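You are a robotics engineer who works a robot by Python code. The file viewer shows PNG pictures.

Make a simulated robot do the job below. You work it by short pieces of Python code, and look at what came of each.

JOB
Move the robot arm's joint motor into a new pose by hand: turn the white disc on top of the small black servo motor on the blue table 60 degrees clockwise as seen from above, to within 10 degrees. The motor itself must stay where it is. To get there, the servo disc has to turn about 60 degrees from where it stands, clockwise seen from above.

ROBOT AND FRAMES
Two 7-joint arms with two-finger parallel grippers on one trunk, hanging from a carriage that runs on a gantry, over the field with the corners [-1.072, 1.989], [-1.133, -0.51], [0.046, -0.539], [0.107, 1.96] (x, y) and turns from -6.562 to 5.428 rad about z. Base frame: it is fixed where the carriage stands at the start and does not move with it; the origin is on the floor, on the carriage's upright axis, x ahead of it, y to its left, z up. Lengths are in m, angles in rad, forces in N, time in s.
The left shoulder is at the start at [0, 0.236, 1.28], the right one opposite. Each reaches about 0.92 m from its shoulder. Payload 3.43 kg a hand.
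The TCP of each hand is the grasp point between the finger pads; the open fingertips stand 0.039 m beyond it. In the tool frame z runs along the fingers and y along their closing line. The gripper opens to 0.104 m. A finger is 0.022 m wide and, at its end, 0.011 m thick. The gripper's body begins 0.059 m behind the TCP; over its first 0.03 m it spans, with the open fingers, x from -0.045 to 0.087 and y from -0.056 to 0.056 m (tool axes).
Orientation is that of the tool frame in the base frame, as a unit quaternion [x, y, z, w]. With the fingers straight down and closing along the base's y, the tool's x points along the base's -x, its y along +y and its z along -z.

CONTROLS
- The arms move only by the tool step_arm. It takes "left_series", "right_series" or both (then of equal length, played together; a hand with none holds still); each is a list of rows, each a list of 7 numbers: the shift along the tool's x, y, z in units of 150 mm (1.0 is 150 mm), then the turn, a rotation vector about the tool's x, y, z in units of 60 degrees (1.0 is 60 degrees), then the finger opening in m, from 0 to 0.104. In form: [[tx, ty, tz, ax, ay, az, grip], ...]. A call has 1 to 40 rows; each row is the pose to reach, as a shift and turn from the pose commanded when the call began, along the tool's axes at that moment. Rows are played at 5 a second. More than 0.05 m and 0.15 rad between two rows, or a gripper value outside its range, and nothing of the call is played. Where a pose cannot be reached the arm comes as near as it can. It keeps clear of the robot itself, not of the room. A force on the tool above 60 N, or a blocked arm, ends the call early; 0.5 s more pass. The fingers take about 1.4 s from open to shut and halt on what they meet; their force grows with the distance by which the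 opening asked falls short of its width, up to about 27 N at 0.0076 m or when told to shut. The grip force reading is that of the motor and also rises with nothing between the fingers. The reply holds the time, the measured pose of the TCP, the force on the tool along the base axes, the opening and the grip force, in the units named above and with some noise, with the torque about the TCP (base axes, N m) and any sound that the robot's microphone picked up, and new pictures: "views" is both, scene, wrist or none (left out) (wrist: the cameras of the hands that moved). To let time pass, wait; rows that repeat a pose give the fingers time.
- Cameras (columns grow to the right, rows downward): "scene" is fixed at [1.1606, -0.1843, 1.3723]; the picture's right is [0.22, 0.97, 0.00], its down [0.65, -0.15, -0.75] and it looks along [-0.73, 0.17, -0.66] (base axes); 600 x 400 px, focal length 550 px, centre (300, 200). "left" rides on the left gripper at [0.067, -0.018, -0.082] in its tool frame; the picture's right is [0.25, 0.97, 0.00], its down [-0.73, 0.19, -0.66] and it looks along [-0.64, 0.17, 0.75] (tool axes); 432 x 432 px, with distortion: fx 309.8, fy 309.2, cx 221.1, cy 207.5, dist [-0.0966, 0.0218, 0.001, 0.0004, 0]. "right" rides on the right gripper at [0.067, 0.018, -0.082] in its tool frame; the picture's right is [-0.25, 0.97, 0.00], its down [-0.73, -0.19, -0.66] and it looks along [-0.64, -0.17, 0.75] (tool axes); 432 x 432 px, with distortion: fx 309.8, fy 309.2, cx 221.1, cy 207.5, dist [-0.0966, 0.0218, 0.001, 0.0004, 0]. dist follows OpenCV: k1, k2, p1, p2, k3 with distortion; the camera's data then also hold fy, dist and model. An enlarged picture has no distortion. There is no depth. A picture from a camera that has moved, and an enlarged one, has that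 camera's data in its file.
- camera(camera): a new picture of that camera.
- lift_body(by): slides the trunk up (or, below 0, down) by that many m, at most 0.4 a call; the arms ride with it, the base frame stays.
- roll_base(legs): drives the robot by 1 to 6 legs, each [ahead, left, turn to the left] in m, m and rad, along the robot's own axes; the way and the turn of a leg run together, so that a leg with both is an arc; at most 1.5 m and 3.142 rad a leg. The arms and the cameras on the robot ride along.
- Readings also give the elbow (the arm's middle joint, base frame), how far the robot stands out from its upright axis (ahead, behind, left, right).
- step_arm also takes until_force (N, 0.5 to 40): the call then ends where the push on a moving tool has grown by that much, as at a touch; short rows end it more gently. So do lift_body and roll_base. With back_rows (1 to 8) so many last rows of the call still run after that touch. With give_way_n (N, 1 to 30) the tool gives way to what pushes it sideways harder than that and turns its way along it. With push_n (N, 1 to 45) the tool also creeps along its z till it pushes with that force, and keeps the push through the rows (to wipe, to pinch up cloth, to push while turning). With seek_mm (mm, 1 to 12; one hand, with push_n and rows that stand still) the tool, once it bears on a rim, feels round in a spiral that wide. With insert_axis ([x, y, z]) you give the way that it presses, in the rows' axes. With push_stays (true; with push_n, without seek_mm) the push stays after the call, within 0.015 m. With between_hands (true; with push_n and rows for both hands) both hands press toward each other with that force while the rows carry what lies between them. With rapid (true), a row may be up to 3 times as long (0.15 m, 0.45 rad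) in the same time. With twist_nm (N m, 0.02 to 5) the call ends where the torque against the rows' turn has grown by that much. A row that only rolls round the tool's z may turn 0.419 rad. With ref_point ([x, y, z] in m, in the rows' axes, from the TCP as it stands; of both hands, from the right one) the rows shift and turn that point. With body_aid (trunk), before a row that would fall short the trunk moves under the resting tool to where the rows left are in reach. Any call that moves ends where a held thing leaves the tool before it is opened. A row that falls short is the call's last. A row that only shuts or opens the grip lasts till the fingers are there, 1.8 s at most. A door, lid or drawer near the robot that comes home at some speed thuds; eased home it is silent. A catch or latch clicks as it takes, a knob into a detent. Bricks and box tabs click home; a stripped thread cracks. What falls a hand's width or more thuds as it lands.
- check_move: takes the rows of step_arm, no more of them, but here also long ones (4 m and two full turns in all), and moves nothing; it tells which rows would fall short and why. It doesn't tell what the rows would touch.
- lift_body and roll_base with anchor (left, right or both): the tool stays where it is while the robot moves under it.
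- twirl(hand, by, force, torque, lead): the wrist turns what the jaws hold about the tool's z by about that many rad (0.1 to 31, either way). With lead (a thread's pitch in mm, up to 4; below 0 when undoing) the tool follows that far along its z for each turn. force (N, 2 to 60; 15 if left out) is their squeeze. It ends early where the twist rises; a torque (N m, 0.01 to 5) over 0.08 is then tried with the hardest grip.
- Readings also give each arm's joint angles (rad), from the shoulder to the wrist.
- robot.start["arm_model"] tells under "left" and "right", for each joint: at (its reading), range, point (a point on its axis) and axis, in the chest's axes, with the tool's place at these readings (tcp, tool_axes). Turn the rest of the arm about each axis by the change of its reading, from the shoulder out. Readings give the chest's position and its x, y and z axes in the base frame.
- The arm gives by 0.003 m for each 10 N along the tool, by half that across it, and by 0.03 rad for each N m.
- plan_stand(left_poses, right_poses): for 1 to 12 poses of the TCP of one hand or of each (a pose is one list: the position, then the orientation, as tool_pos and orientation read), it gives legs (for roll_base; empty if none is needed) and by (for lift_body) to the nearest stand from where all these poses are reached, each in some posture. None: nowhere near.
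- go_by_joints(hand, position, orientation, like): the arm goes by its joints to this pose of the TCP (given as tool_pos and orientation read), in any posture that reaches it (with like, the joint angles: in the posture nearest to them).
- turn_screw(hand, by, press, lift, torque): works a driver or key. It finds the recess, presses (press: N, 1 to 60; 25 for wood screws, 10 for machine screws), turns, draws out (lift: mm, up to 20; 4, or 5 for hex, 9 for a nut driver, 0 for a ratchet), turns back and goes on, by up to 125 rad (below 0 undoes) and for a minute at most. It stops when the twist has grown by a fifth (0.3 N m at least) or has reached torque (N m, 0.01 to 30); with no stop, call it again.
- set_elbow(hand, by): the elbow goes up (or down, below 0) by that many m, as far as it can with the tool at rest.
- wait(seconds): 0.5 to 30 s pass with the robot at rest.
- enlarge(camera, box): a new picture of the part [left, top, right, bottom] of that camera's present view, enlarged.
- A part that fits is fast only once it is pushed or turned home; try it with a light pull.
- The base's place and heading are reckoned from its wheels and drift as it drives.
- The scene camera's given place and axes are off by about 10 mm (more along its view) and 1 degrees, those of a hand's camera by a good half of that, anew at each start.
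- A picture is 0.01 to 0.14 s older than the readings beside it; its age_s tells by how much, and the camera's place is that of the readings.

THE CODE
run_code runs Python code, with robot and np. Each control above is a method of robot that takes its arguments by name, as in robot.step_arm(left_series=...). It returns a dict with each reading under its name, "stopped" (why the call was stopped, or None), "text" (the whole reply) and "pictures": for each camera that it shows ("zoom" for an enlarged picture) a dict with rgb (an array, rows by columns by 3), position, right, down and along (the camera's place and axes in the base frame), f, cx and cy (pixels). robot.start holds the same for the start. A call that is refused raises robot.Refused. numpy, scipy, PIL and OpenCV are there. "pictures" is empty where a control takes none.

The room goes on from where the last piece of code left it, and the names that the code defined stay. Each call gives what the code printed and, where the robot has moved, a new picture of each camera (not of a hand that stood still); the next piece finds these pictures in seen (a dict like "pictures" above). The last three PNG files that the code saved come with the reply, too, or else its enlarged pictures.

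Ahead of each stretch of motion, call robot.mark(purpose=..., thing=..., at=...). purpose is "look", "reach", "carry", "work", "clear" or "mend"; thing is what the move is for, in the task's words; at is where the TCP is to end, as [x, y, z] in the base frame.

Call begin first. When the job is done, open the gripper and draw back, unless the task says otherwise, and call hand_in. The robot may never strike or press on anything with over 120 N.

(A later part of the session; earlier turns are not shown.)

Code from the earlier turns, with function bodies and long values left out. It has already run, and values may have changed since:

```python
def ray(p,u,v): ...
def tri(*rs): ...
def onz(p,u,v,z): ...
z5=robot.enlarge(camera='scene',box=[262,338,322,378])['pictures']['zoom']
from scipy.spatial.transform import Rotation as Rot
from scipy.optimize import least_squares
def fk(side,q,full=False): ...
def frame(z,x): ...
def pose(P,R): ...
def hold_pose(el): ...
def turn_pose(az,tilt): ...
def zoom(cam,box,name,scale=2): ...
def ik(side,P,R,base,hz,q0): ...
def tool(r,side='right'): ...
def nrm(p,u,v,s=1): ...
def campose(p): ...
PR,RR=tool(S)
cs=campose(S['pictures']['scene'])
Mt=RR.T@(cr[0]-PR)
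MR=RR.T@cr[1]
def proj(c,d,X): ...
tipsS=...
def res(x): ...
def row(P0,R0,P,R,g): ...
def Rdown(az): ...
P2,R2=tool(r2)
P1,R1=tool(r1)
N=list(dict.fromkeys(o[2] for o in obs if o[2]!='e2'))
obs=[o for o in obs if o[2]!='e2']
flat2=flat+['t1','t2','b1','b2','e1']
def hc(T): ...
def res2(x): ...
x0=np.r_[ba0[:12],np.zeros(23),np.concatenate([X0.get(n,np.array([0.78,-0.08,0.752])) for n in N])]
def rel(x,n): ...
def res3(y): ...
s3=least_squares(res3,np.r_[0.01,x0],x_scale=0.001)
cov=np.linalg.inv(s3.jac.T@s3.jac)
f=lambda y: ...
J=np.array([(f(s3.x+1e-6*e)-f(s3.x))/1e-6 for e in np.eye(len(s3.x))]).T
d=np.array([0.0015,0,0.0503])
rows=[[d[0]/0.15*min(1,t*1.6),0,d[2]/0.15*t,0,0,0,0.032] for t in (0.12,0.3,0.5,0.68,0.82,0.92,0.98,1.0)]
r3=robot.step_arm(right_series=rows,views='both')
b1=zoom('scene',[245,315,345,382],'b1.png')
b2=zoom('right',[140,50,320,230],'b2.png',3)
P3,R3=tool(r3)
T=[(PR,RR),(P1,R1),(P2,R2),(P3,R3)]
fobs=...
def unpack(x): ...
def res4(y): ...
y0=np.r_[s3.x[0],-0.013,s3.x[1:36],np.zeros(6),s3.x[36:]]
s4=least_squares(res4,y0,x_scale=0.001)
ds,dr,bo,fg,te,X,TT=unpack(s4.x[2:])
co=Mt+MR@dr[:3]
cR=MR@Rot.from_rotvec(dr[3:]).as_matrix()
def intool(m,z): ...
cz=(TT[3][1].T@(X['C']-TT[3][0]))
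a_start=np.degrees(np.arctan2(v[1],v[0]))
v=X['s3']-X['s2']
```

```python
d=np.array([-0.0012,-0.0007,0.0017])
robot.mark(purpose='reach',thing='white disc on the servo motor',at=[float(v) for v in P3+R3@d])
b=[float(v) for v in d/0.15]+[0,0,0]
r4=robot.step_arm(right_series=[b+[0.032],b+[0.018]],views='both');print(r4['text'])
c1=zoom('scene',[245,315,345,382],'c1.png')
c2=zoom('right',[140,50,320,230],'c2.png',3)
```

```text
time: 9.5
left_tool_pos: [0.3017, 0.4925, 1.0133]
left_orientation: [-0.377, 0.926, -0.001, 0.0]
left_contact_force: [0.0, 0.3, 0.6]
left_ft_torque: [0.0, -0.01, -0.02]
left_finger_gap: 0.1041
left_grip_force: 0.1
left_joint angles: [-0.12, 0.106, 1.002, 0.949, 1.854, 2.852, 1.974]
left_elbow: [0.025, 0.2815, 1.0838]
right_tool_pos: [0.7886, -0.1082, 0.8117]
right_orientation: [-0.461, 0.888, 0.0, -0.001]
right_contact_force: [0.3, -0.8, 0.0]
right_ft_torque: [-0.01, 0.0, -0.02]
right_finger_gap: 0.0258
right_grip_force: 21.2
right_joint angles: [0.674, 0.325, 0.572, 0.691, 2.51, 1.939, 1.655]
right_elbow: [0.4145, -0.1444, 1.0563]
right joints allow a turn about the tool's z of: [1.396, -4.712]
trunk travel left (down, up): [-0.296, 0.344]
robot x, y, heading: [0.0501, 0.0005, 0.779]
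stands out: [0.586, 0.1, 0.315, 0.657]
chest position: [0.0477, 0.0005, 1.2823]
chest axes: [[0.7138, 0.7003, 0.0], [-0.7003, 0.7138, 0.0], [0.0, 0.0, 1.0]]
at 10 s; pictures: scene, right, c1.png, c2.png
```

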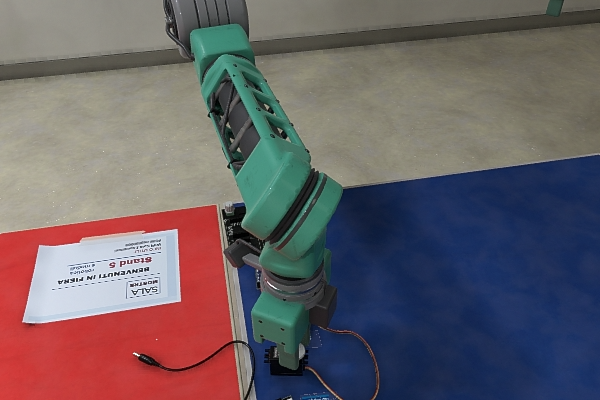

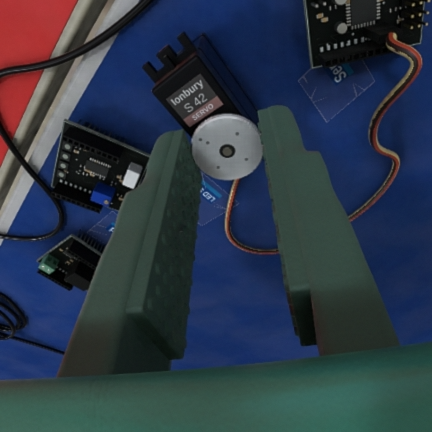

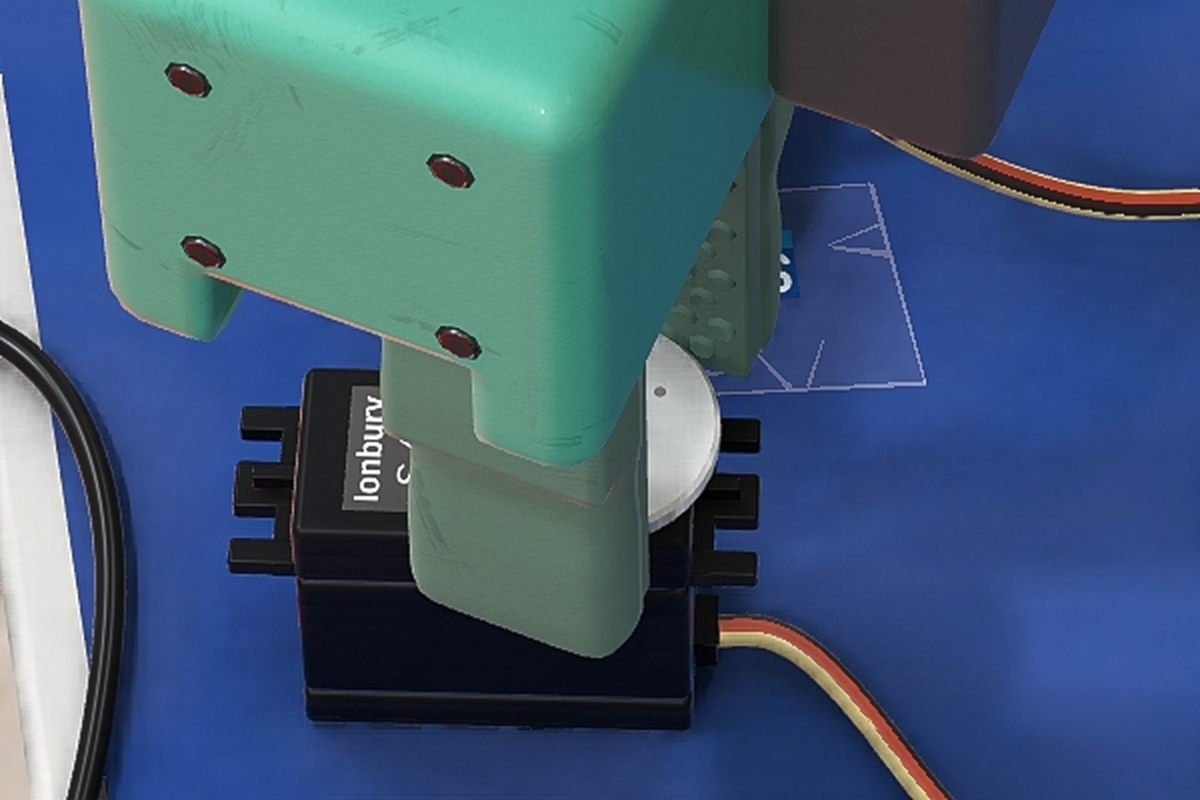

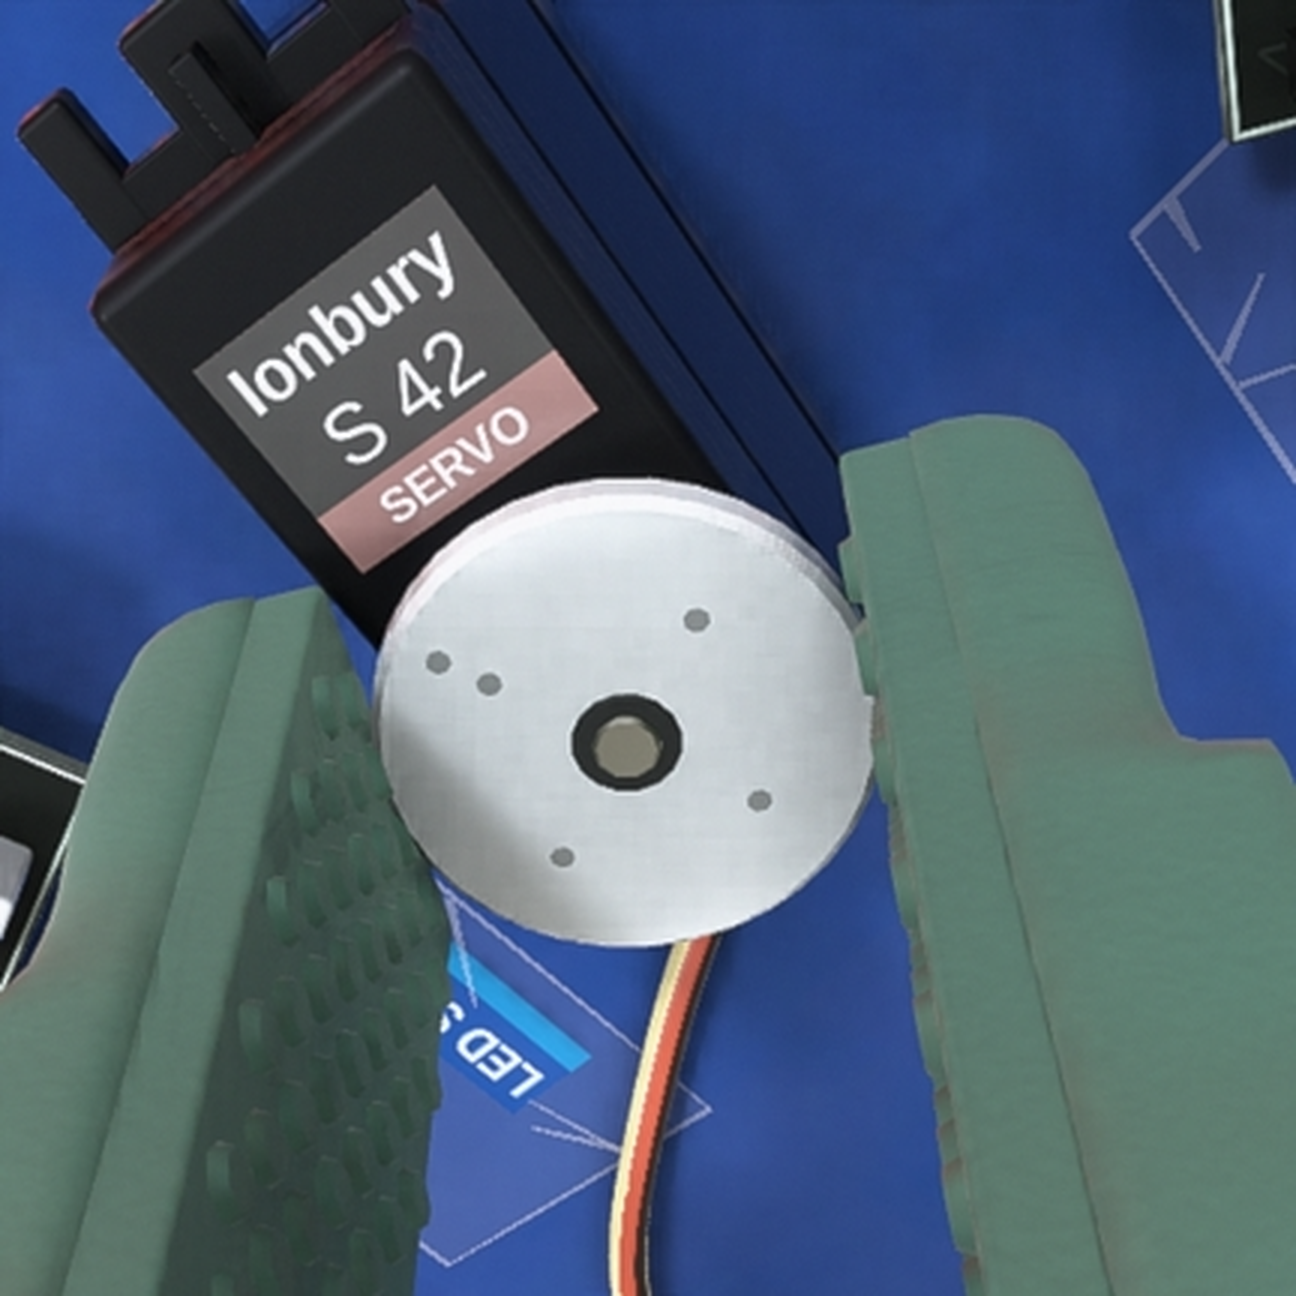

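```python
def pnp(p,pts,s=3):
    def f(x):
        R=Rot.from_euler('z',x[3]).as_matrix()@TT[3][1].T;r=[]
        for n,uv in pts.items():
            q=cR.T@(x[:3]+R@(X[n]-X['C'])-co);r+=list(q[:2]/q[2]-nrm(p,*uv,s))
        return np.array(r)*1000
    o=least_squares(f,[0,0,0.02,0],x_scale=0.001);return o.x,o.cost
x,c=pnp(c2,dict(C=(627,742),d1=(438,662),d2=(489,684),d3=(759,801),d4=(696,620),d5=(562,857),s1=(435,185),s2=(192,369),s3=(362,574)));print(x,c)
P4,R4=tool(r4)
refp=[float(x[0]),float(x[1]),float(x[2])]
robot.mark(purpose='work',thing='white disc on the servo motor',at=[float(v) for v in P4])
rows=[[0,0,0,0,0,a/60,0.018] for a in (0,0,1,3,6,9,12,15)]
r5=robot.step_arm(right_series=rows,push_n=7,ref_point=refp,views='both');print(r5['text'])
d1=zoom('scene',[245,315,345,382],'d1.png')
d2=zoom('right',[140,50,320,230],'d2.png',3)
```

```text
[0.0006 0.     0.0204 0.0031] 0.8105818048958292
time: 11.5
left_tool_pos: [0.3018, 0.4922, 1.0132]
left_orientation: [-0.378, 0.926, 0.001, -0.001]
left_contact_force: [0.2, 0.3, 0.0]
left_ft_torque: [0.01, 0.04, -0.03]
left_finger_gap: 0.1041
left_grip_force: 0.1
left_joint angles: [-0.12, 0.106, 1.002, 0.949, 1.855, 2.852, 1.974]
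left_elbow: [0.025, 0.2815, 1.0838]
right_tool_pos: [0.7889, -0.1087, 0.8133]
right_orientation: [-0.344, 0.939, 0.0, 0.001]
right_contact_force: [-3.2, -0.4, 6.8]
right_ft_torque: [-0.03, 0.14, 0.02]
right_finger_gap: 0.0258
right_grip_force: 21.0
right_joint angles: [0.674, 0.333, 0.545, 0.717, 2.508, 1.943, 1.909]
right_elbow: [0.4121, -0.1431, 1.0577]
right joints allow a turn about the tool's z of: [1.047, -5.061]
trunk travel left (down, up): [-0.296, 0.344]
robot x, y, heading: [0.0501, 0.0005, 0.779]
stands out: [0.586, 0.1, 0.315, 0.655]
chest position: [0.0478, 0.0003, 1.2824]
chest axes: [[0.7138, 0.7004, 0.0], [-0.7004, 0.7138, -0.0002], [-0.0001, 0.0002, 1.0]]
at 12 s; pictures: scene, right, d1.png, d2.png
```

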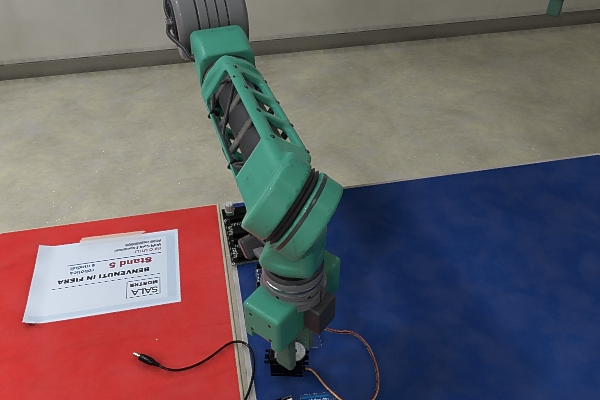

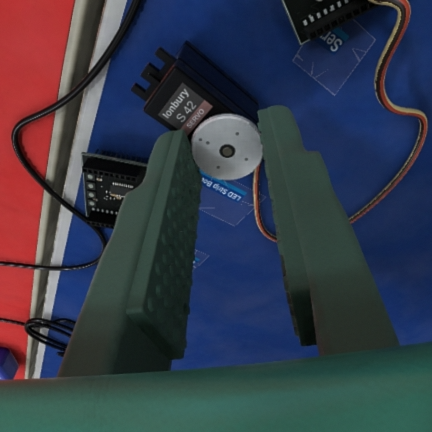

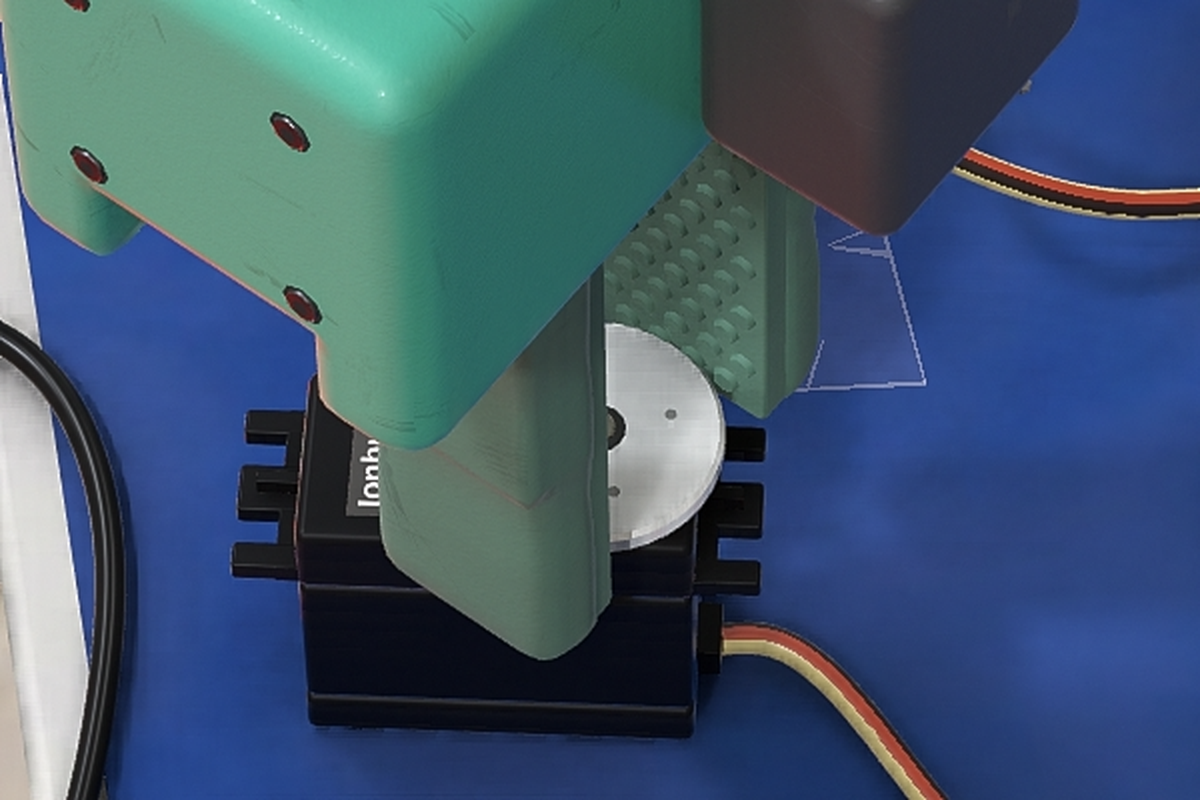

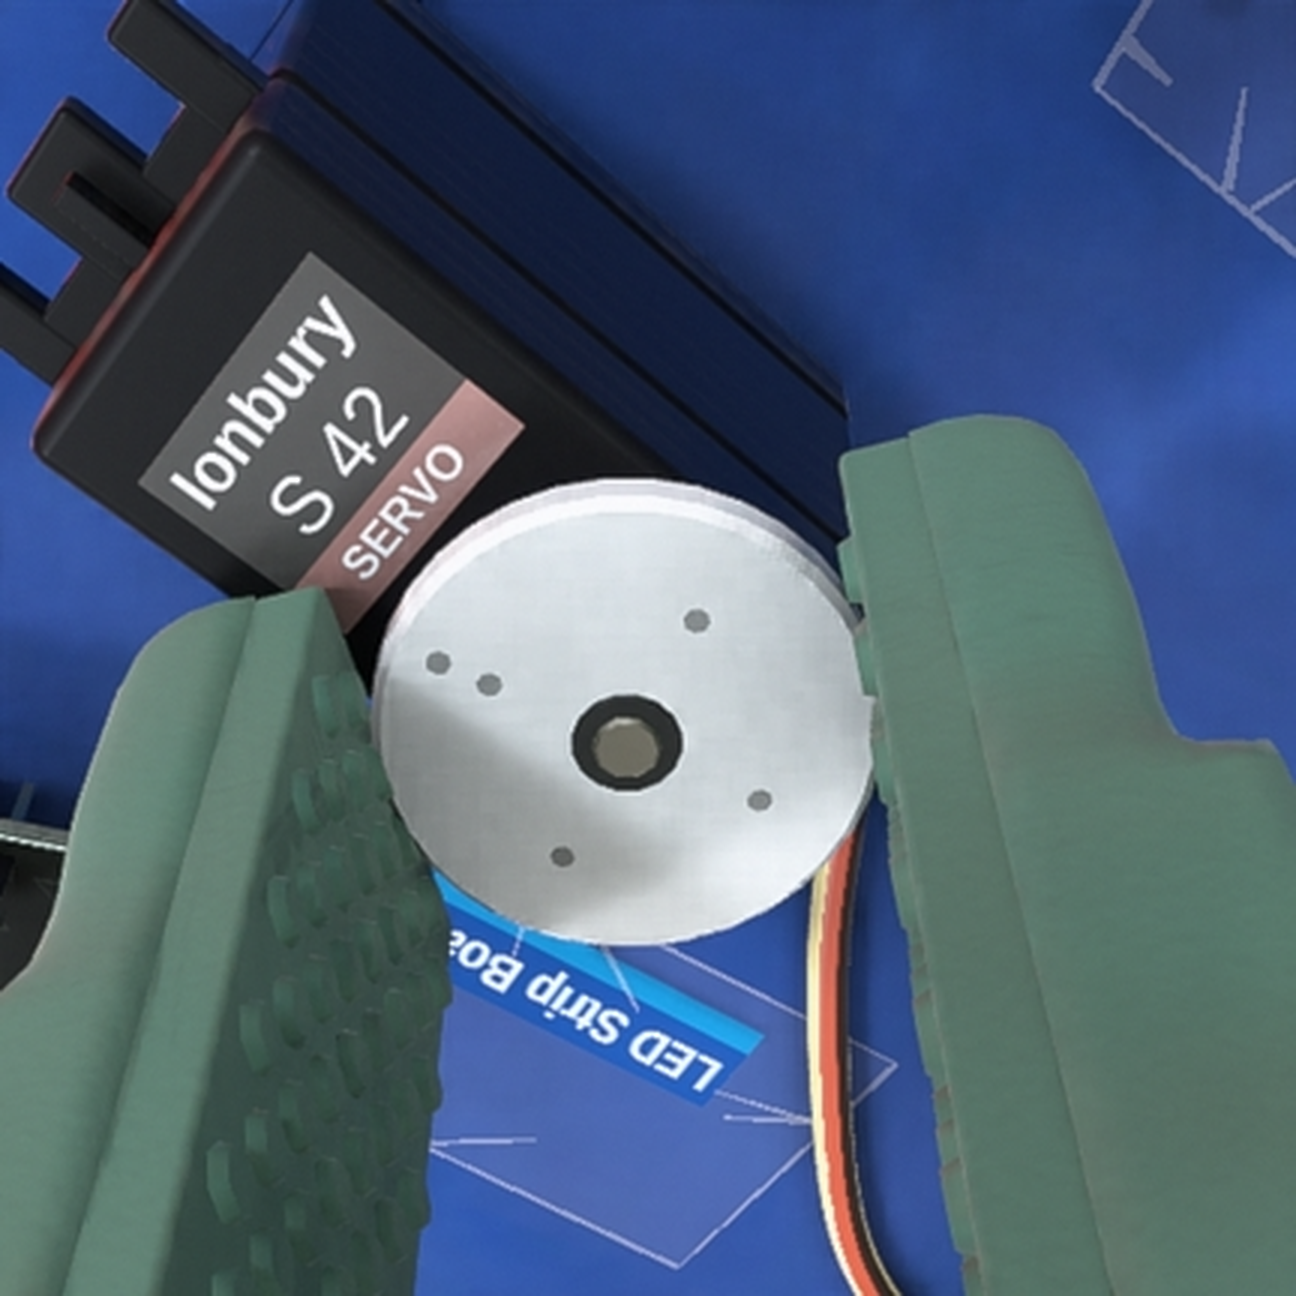

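```python
P5,R5=tool(r5)
robot.mark(purpose='work',thing='white disc on the servo motor',at=[float(v) for v in P5])
sh=R5.T@np.array([-0.0006,-0.0001,0])/0.15
A=[2,5,9,13,17,21,25,29,33,37,41,44,45.7]
rows=[[float(sh[0]*min(1,a/13)),float(sh[1]*min(1,a/13)),0,0,0,a/60,0.018] for a in A]
r6=robot.step_arm(right_series=rows,push_n=7,ref_point=refp,views='both');print(r6['text'])
e1=zoom('scene',[262,338,322,378],'e1.png')
e2=zoom('right',[120,50,300,230],'e2.png',3)
```

```text
time: 14.6
left_tool_pos: [0.3022, 0.4925, 1.0134]
left_orientation: [-0.378, 0.926, 0.001, -0.001]
left_contact_force: [0.1, 0.3, -0.1]
left_ft_torque: [0.03, -0.01, 0.0]
left_finger_gap: 0.1041
left_grip_force: 0.0
left_joint angles: [-0.12, 0.106, 1.002, 0.949, 1.854, 2.852, 1.974]
left_elbow: [0.025, 0.2815, 1.0838]
right_tool_pos: [0.7907, -0.1095, 0.8128]
right_orientation: [0.049, 0.999, -0.001, 0.003]
right_contact_force: [-0.8, 0.1, 7.2]
right_ft_torque: [-0.12, -0.01, 0.05]
right_finger_gap: 0.0258
right_grip_force: 21.0
right_joint angles: [0.674, 0.358, 0.469, 0.784, 2.496, 1.963, 2.7]
right_elbow: [0.4131, -0.1468, 1.0489]
right joints allow a turn about the tool's z of: [0.349, -5.76]
trunk travel left (down, up): [-0.296, 0.344]
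robot x, y, heading: [0.0501, 0.0005, 0.779]
stands out: [0.586, 0.099, 0.315, 0.656]
chest position: [0.0481, 0.0005, 1.2824]
chest axes: [[0.7138, 0.7004, 0.0003], [-0.7004, 0.7138, -0.0003], [-0.0004, 0.0, 1.0]]
at 15 s; pictures: scene, right, e1.png, e2.png
```

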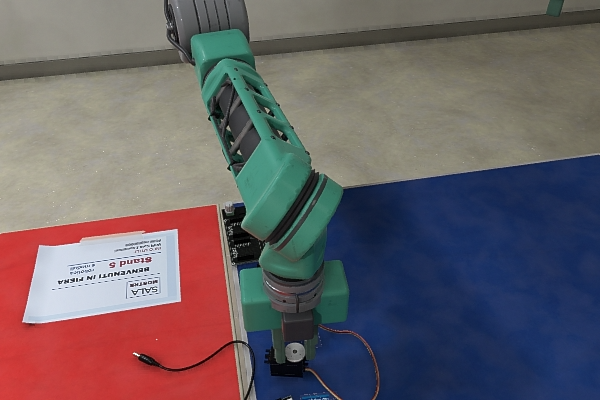

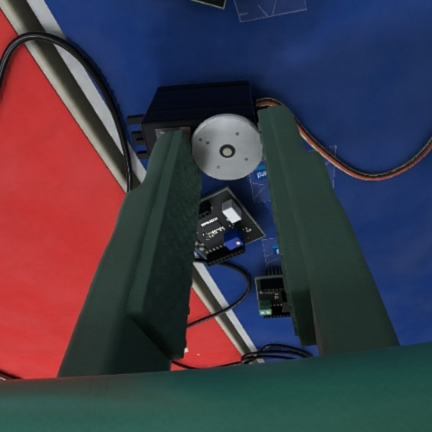

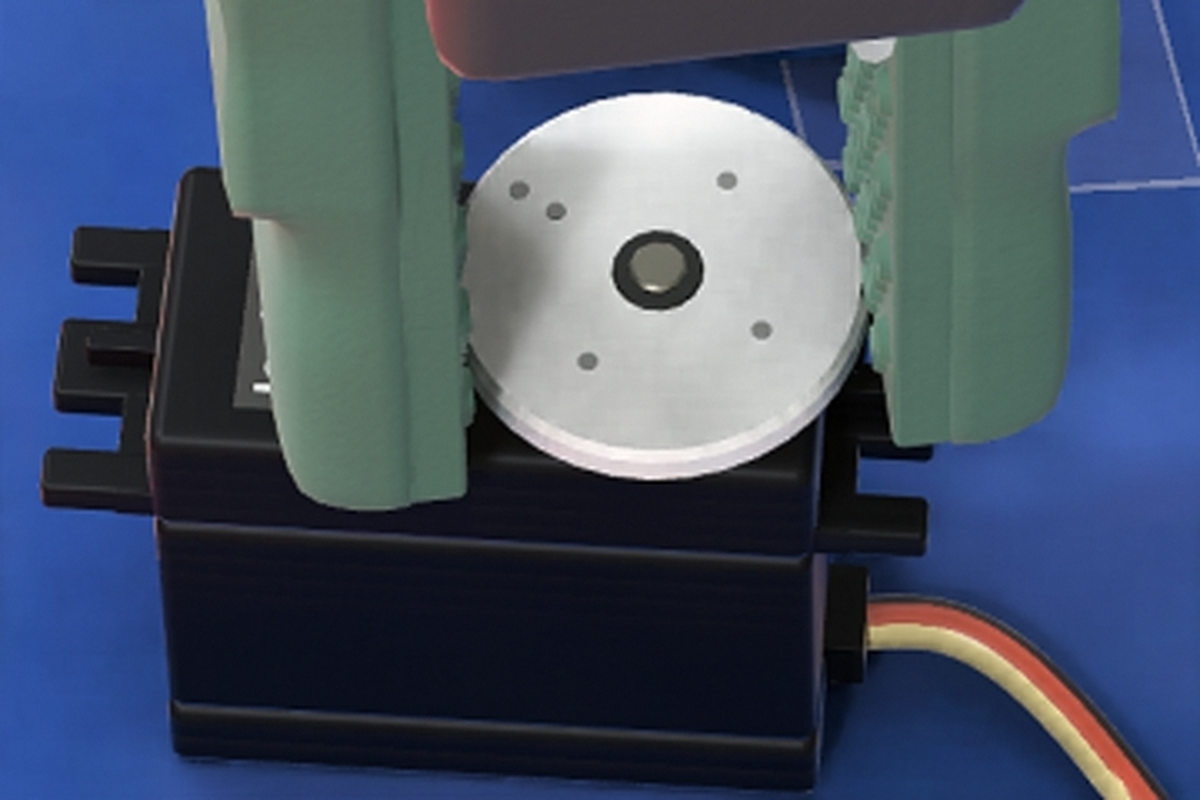

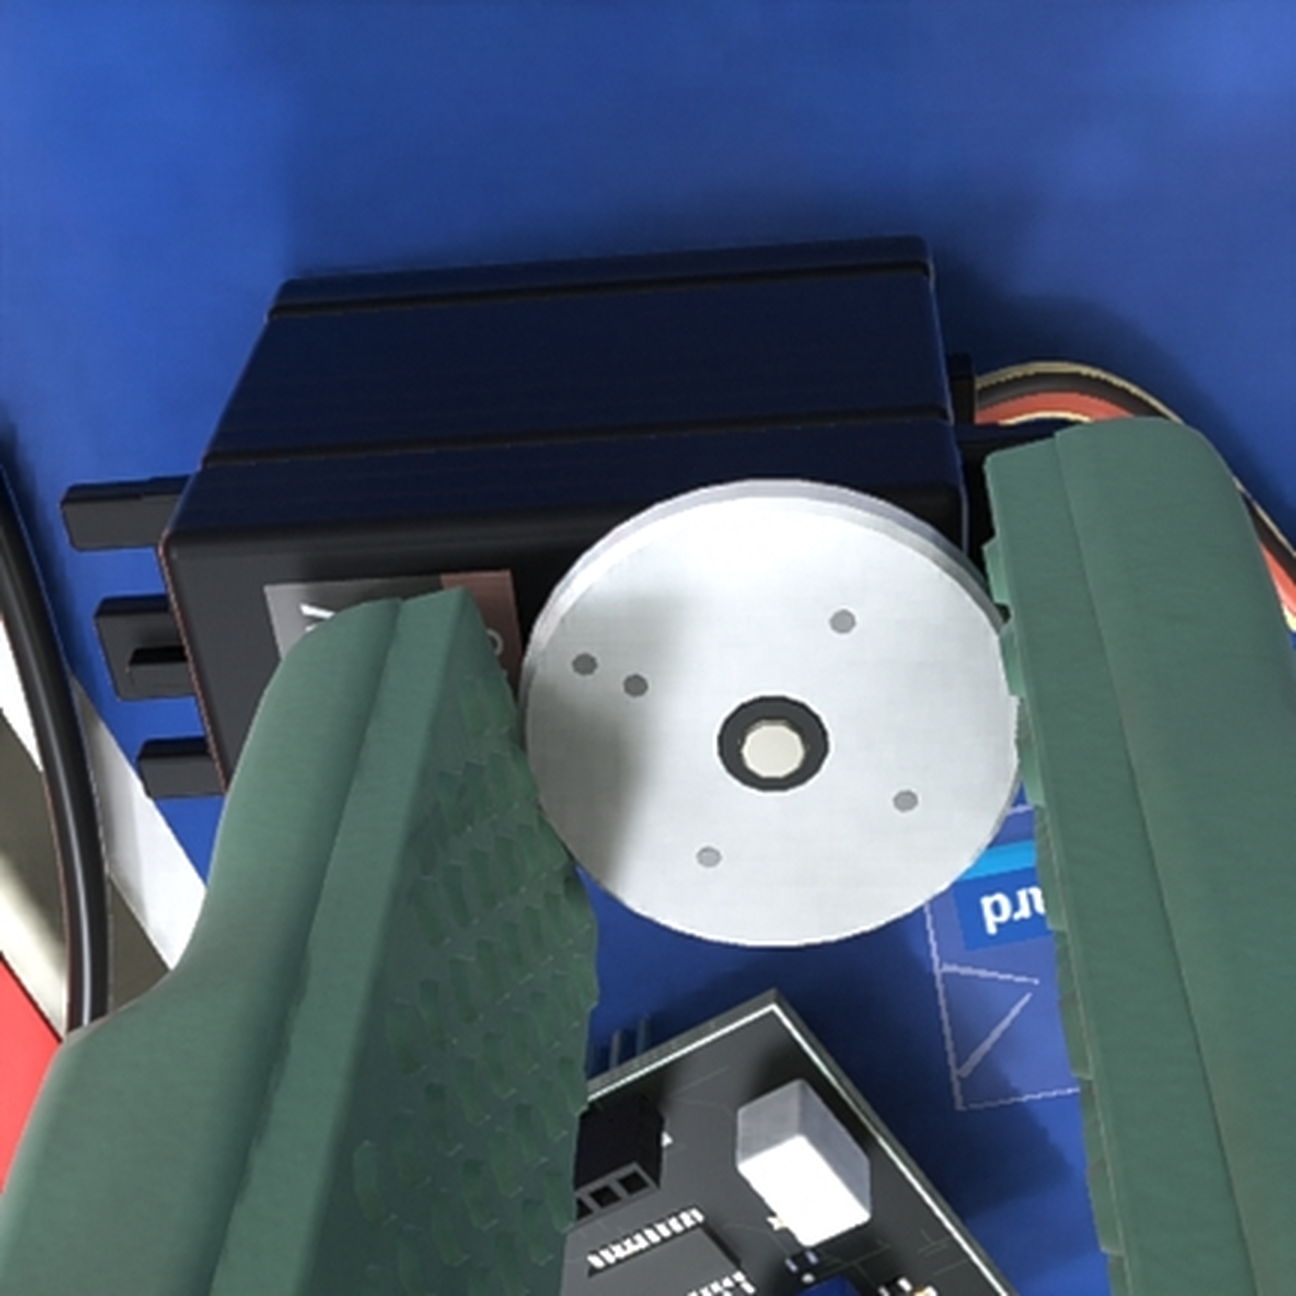

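```python
so=cs[0]+cs[1]@ds[:3];sR=cs[1]@Rot.from_rotvec(ds[3:]).as_matrix()
def sp(p,uv,z,s=2):
    d=sR@np.r_[nrm(p,*uv,s),1];return so+d*(z-so[2])/d[2]
def angl(p,a,b,z):
    v=sp(p,a,z)-sp(p,b,z);return np.degrees(np.arctan2(v[1],v[0]))
disc=angl(z5,(498,311),(761,195),0.7922)-angl(e1,(519,190),(761,330),0.7922)
body=angl(z5,(800,522),(160,511),0.777)-angl(e1,(800,557),(163,524),0.777)
print('disc cw',disc,'body cw',body,'shift',sp(e1,(658,270),0.7922)-sp(z5,(651,243),0.7922))
assert abs(disc-body-60)<4
P6,R6=tool(r6)
robot.mark(purpose='clear',thing='white disc on the servo motor',at=[float(P6[0]),float(P6[1]),float(P6[2]+0.13)])
rows=[[0,0,-h/0.15,0,0,0,g] for h,g in [(0.002,0.018),(0.002,0.031),(0.006,0.031),(0.014,0.031),(0.028,0.036),(0.05,0.05),(0.075,0.064),(0.1,0.078),(0.12,0.09),(0.13,0.1)]]
r7=robot.step_arm(right_series=rows,views='both');print(r7['text'])
k1=zoom('scene',[262,338,322,378],'k1.png')
k2=zoom('scene',[190,250,415,400],'k2.png',1)
```

```text
disc cw 60.75126929509018 body cw 2.232228500398037 shift [0.0019 0.     0.    ]
time: 17.3
left_tool_pos: [0.3019, 0.4925, 1.0134]
left_orientation: [-0.378, 0.926, 0.001, -0.001]
left_contact_force: [1.2, -0.6, 0.0]
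left_ft_torque: [0.02, -0.01, 0.02]
left_finger_gap: 0.1041
left_grip_force: 0.1
left_joint angles: [-0.12, 0.106, 1.002, 0.949, 1.854, 2.852, 1.974]
left_elbow: [0.025, 0.2815, 1.0838]
right_tool_pos: [0.7878, -0.1088, 0.9375]
right_orientation: [0.049, 0.999, 0.0, 0.003]
right_contact_force: [0.0, 0.1, -0.5]
right_ft_torque: [-0.01, 0.0, 0.01]
right_finger_gap: 0.0997
right_grip_force: 0.0
right_joint angles: [0.675, 0.304, 0.724, 0.845, 2.243, 2.382, 2.443]
right_elbow: [0.4174, -0.1467, 1.0771]
right joints allow a turn about the tool's z of: [0.524, -5.585]
trunk travel left (down, up): [-0.296, 0.344]
robot x, y, heading: [0.0501, 0.0005, 0.779]
stands out: [0.586, 0.1, 0.315, 0.653]
chest position: [0.0478, 0.0005, 1.2823]
chest axes: [[0.7138, 0.7003, 0.0001], [-0.7003, 0.7138, -0.0001], [-0.0001, 0.0, 1.0]]
at 17 s; pictures: scene, right, k1.png, k2.png
```

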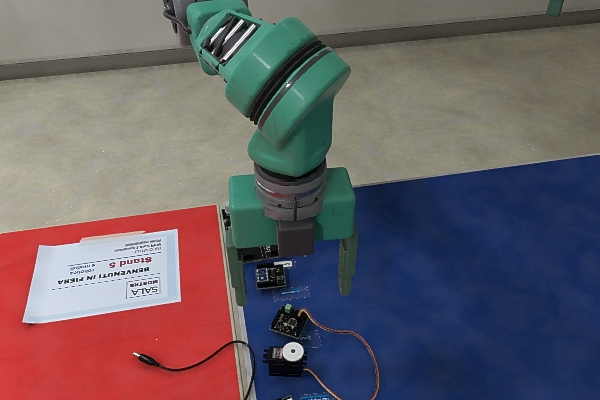

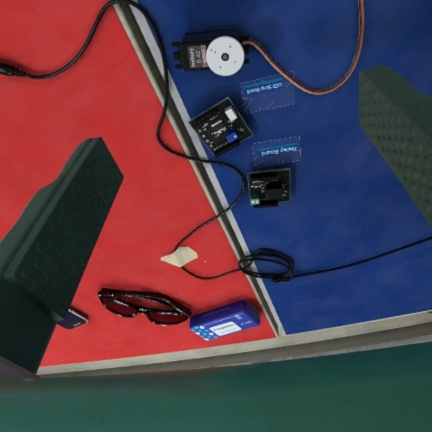

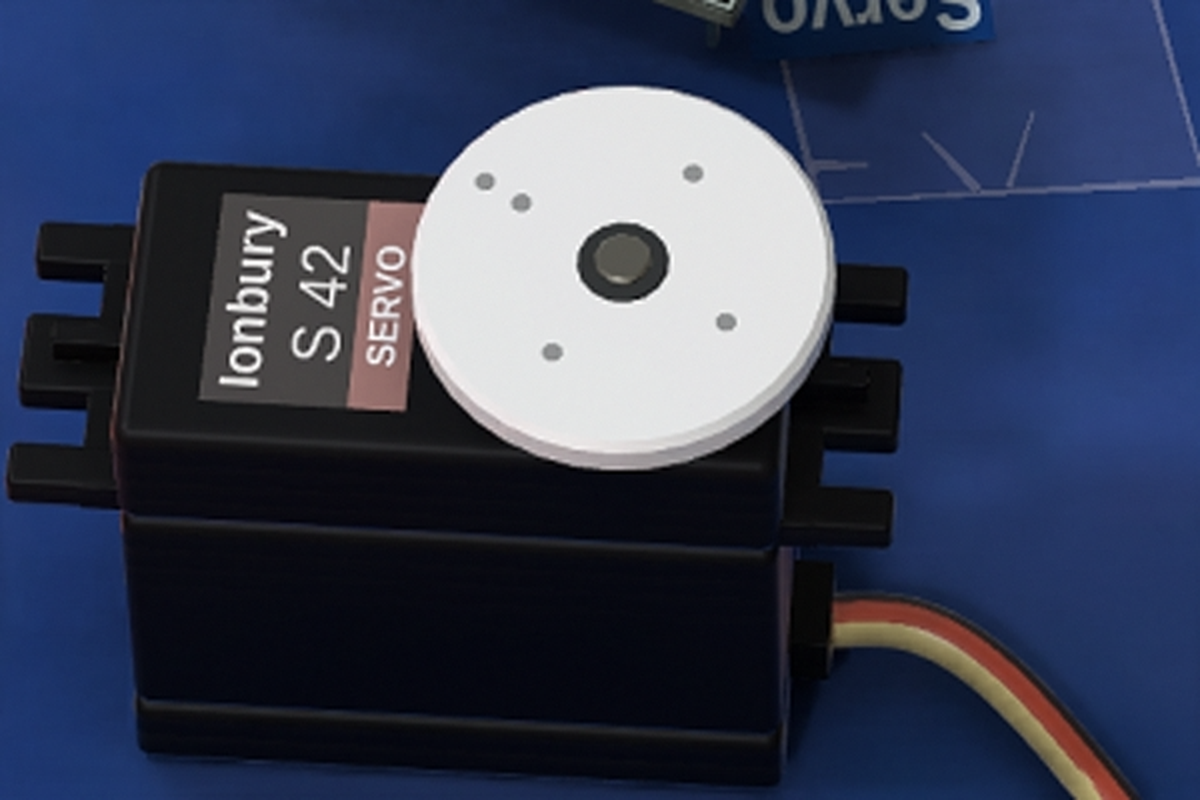

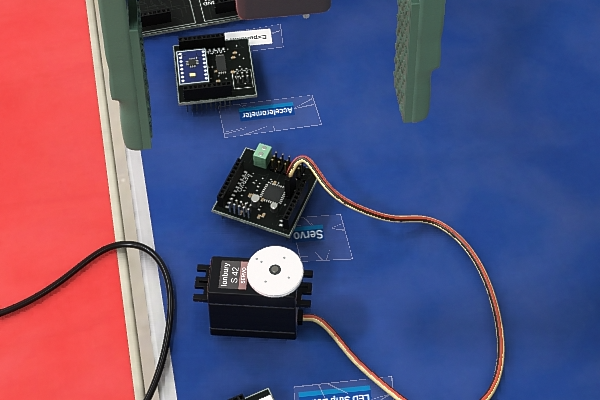

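```python
disc=angl(z5,(498,311),(761,195),0.7922)-angl(k1,(485,181),(726,322),0.7922)
body=angl(z5,(800,522),(160,511),0.777)-angl(k1,(768,548),(128,516),0.777)
print(disc,body,disc-body,sp(k1,(623,262),0.7922)-sp(z5,(651,243),0.7922))
```

```text
61.021459252810914 2.118025527490701 58.90343372532021 [ 0.0009 -0.0019  0.    ]
at 17 s; pictures: none, as the robot has not moved
```

Request:
hand_in()

```text
Handed in.
```

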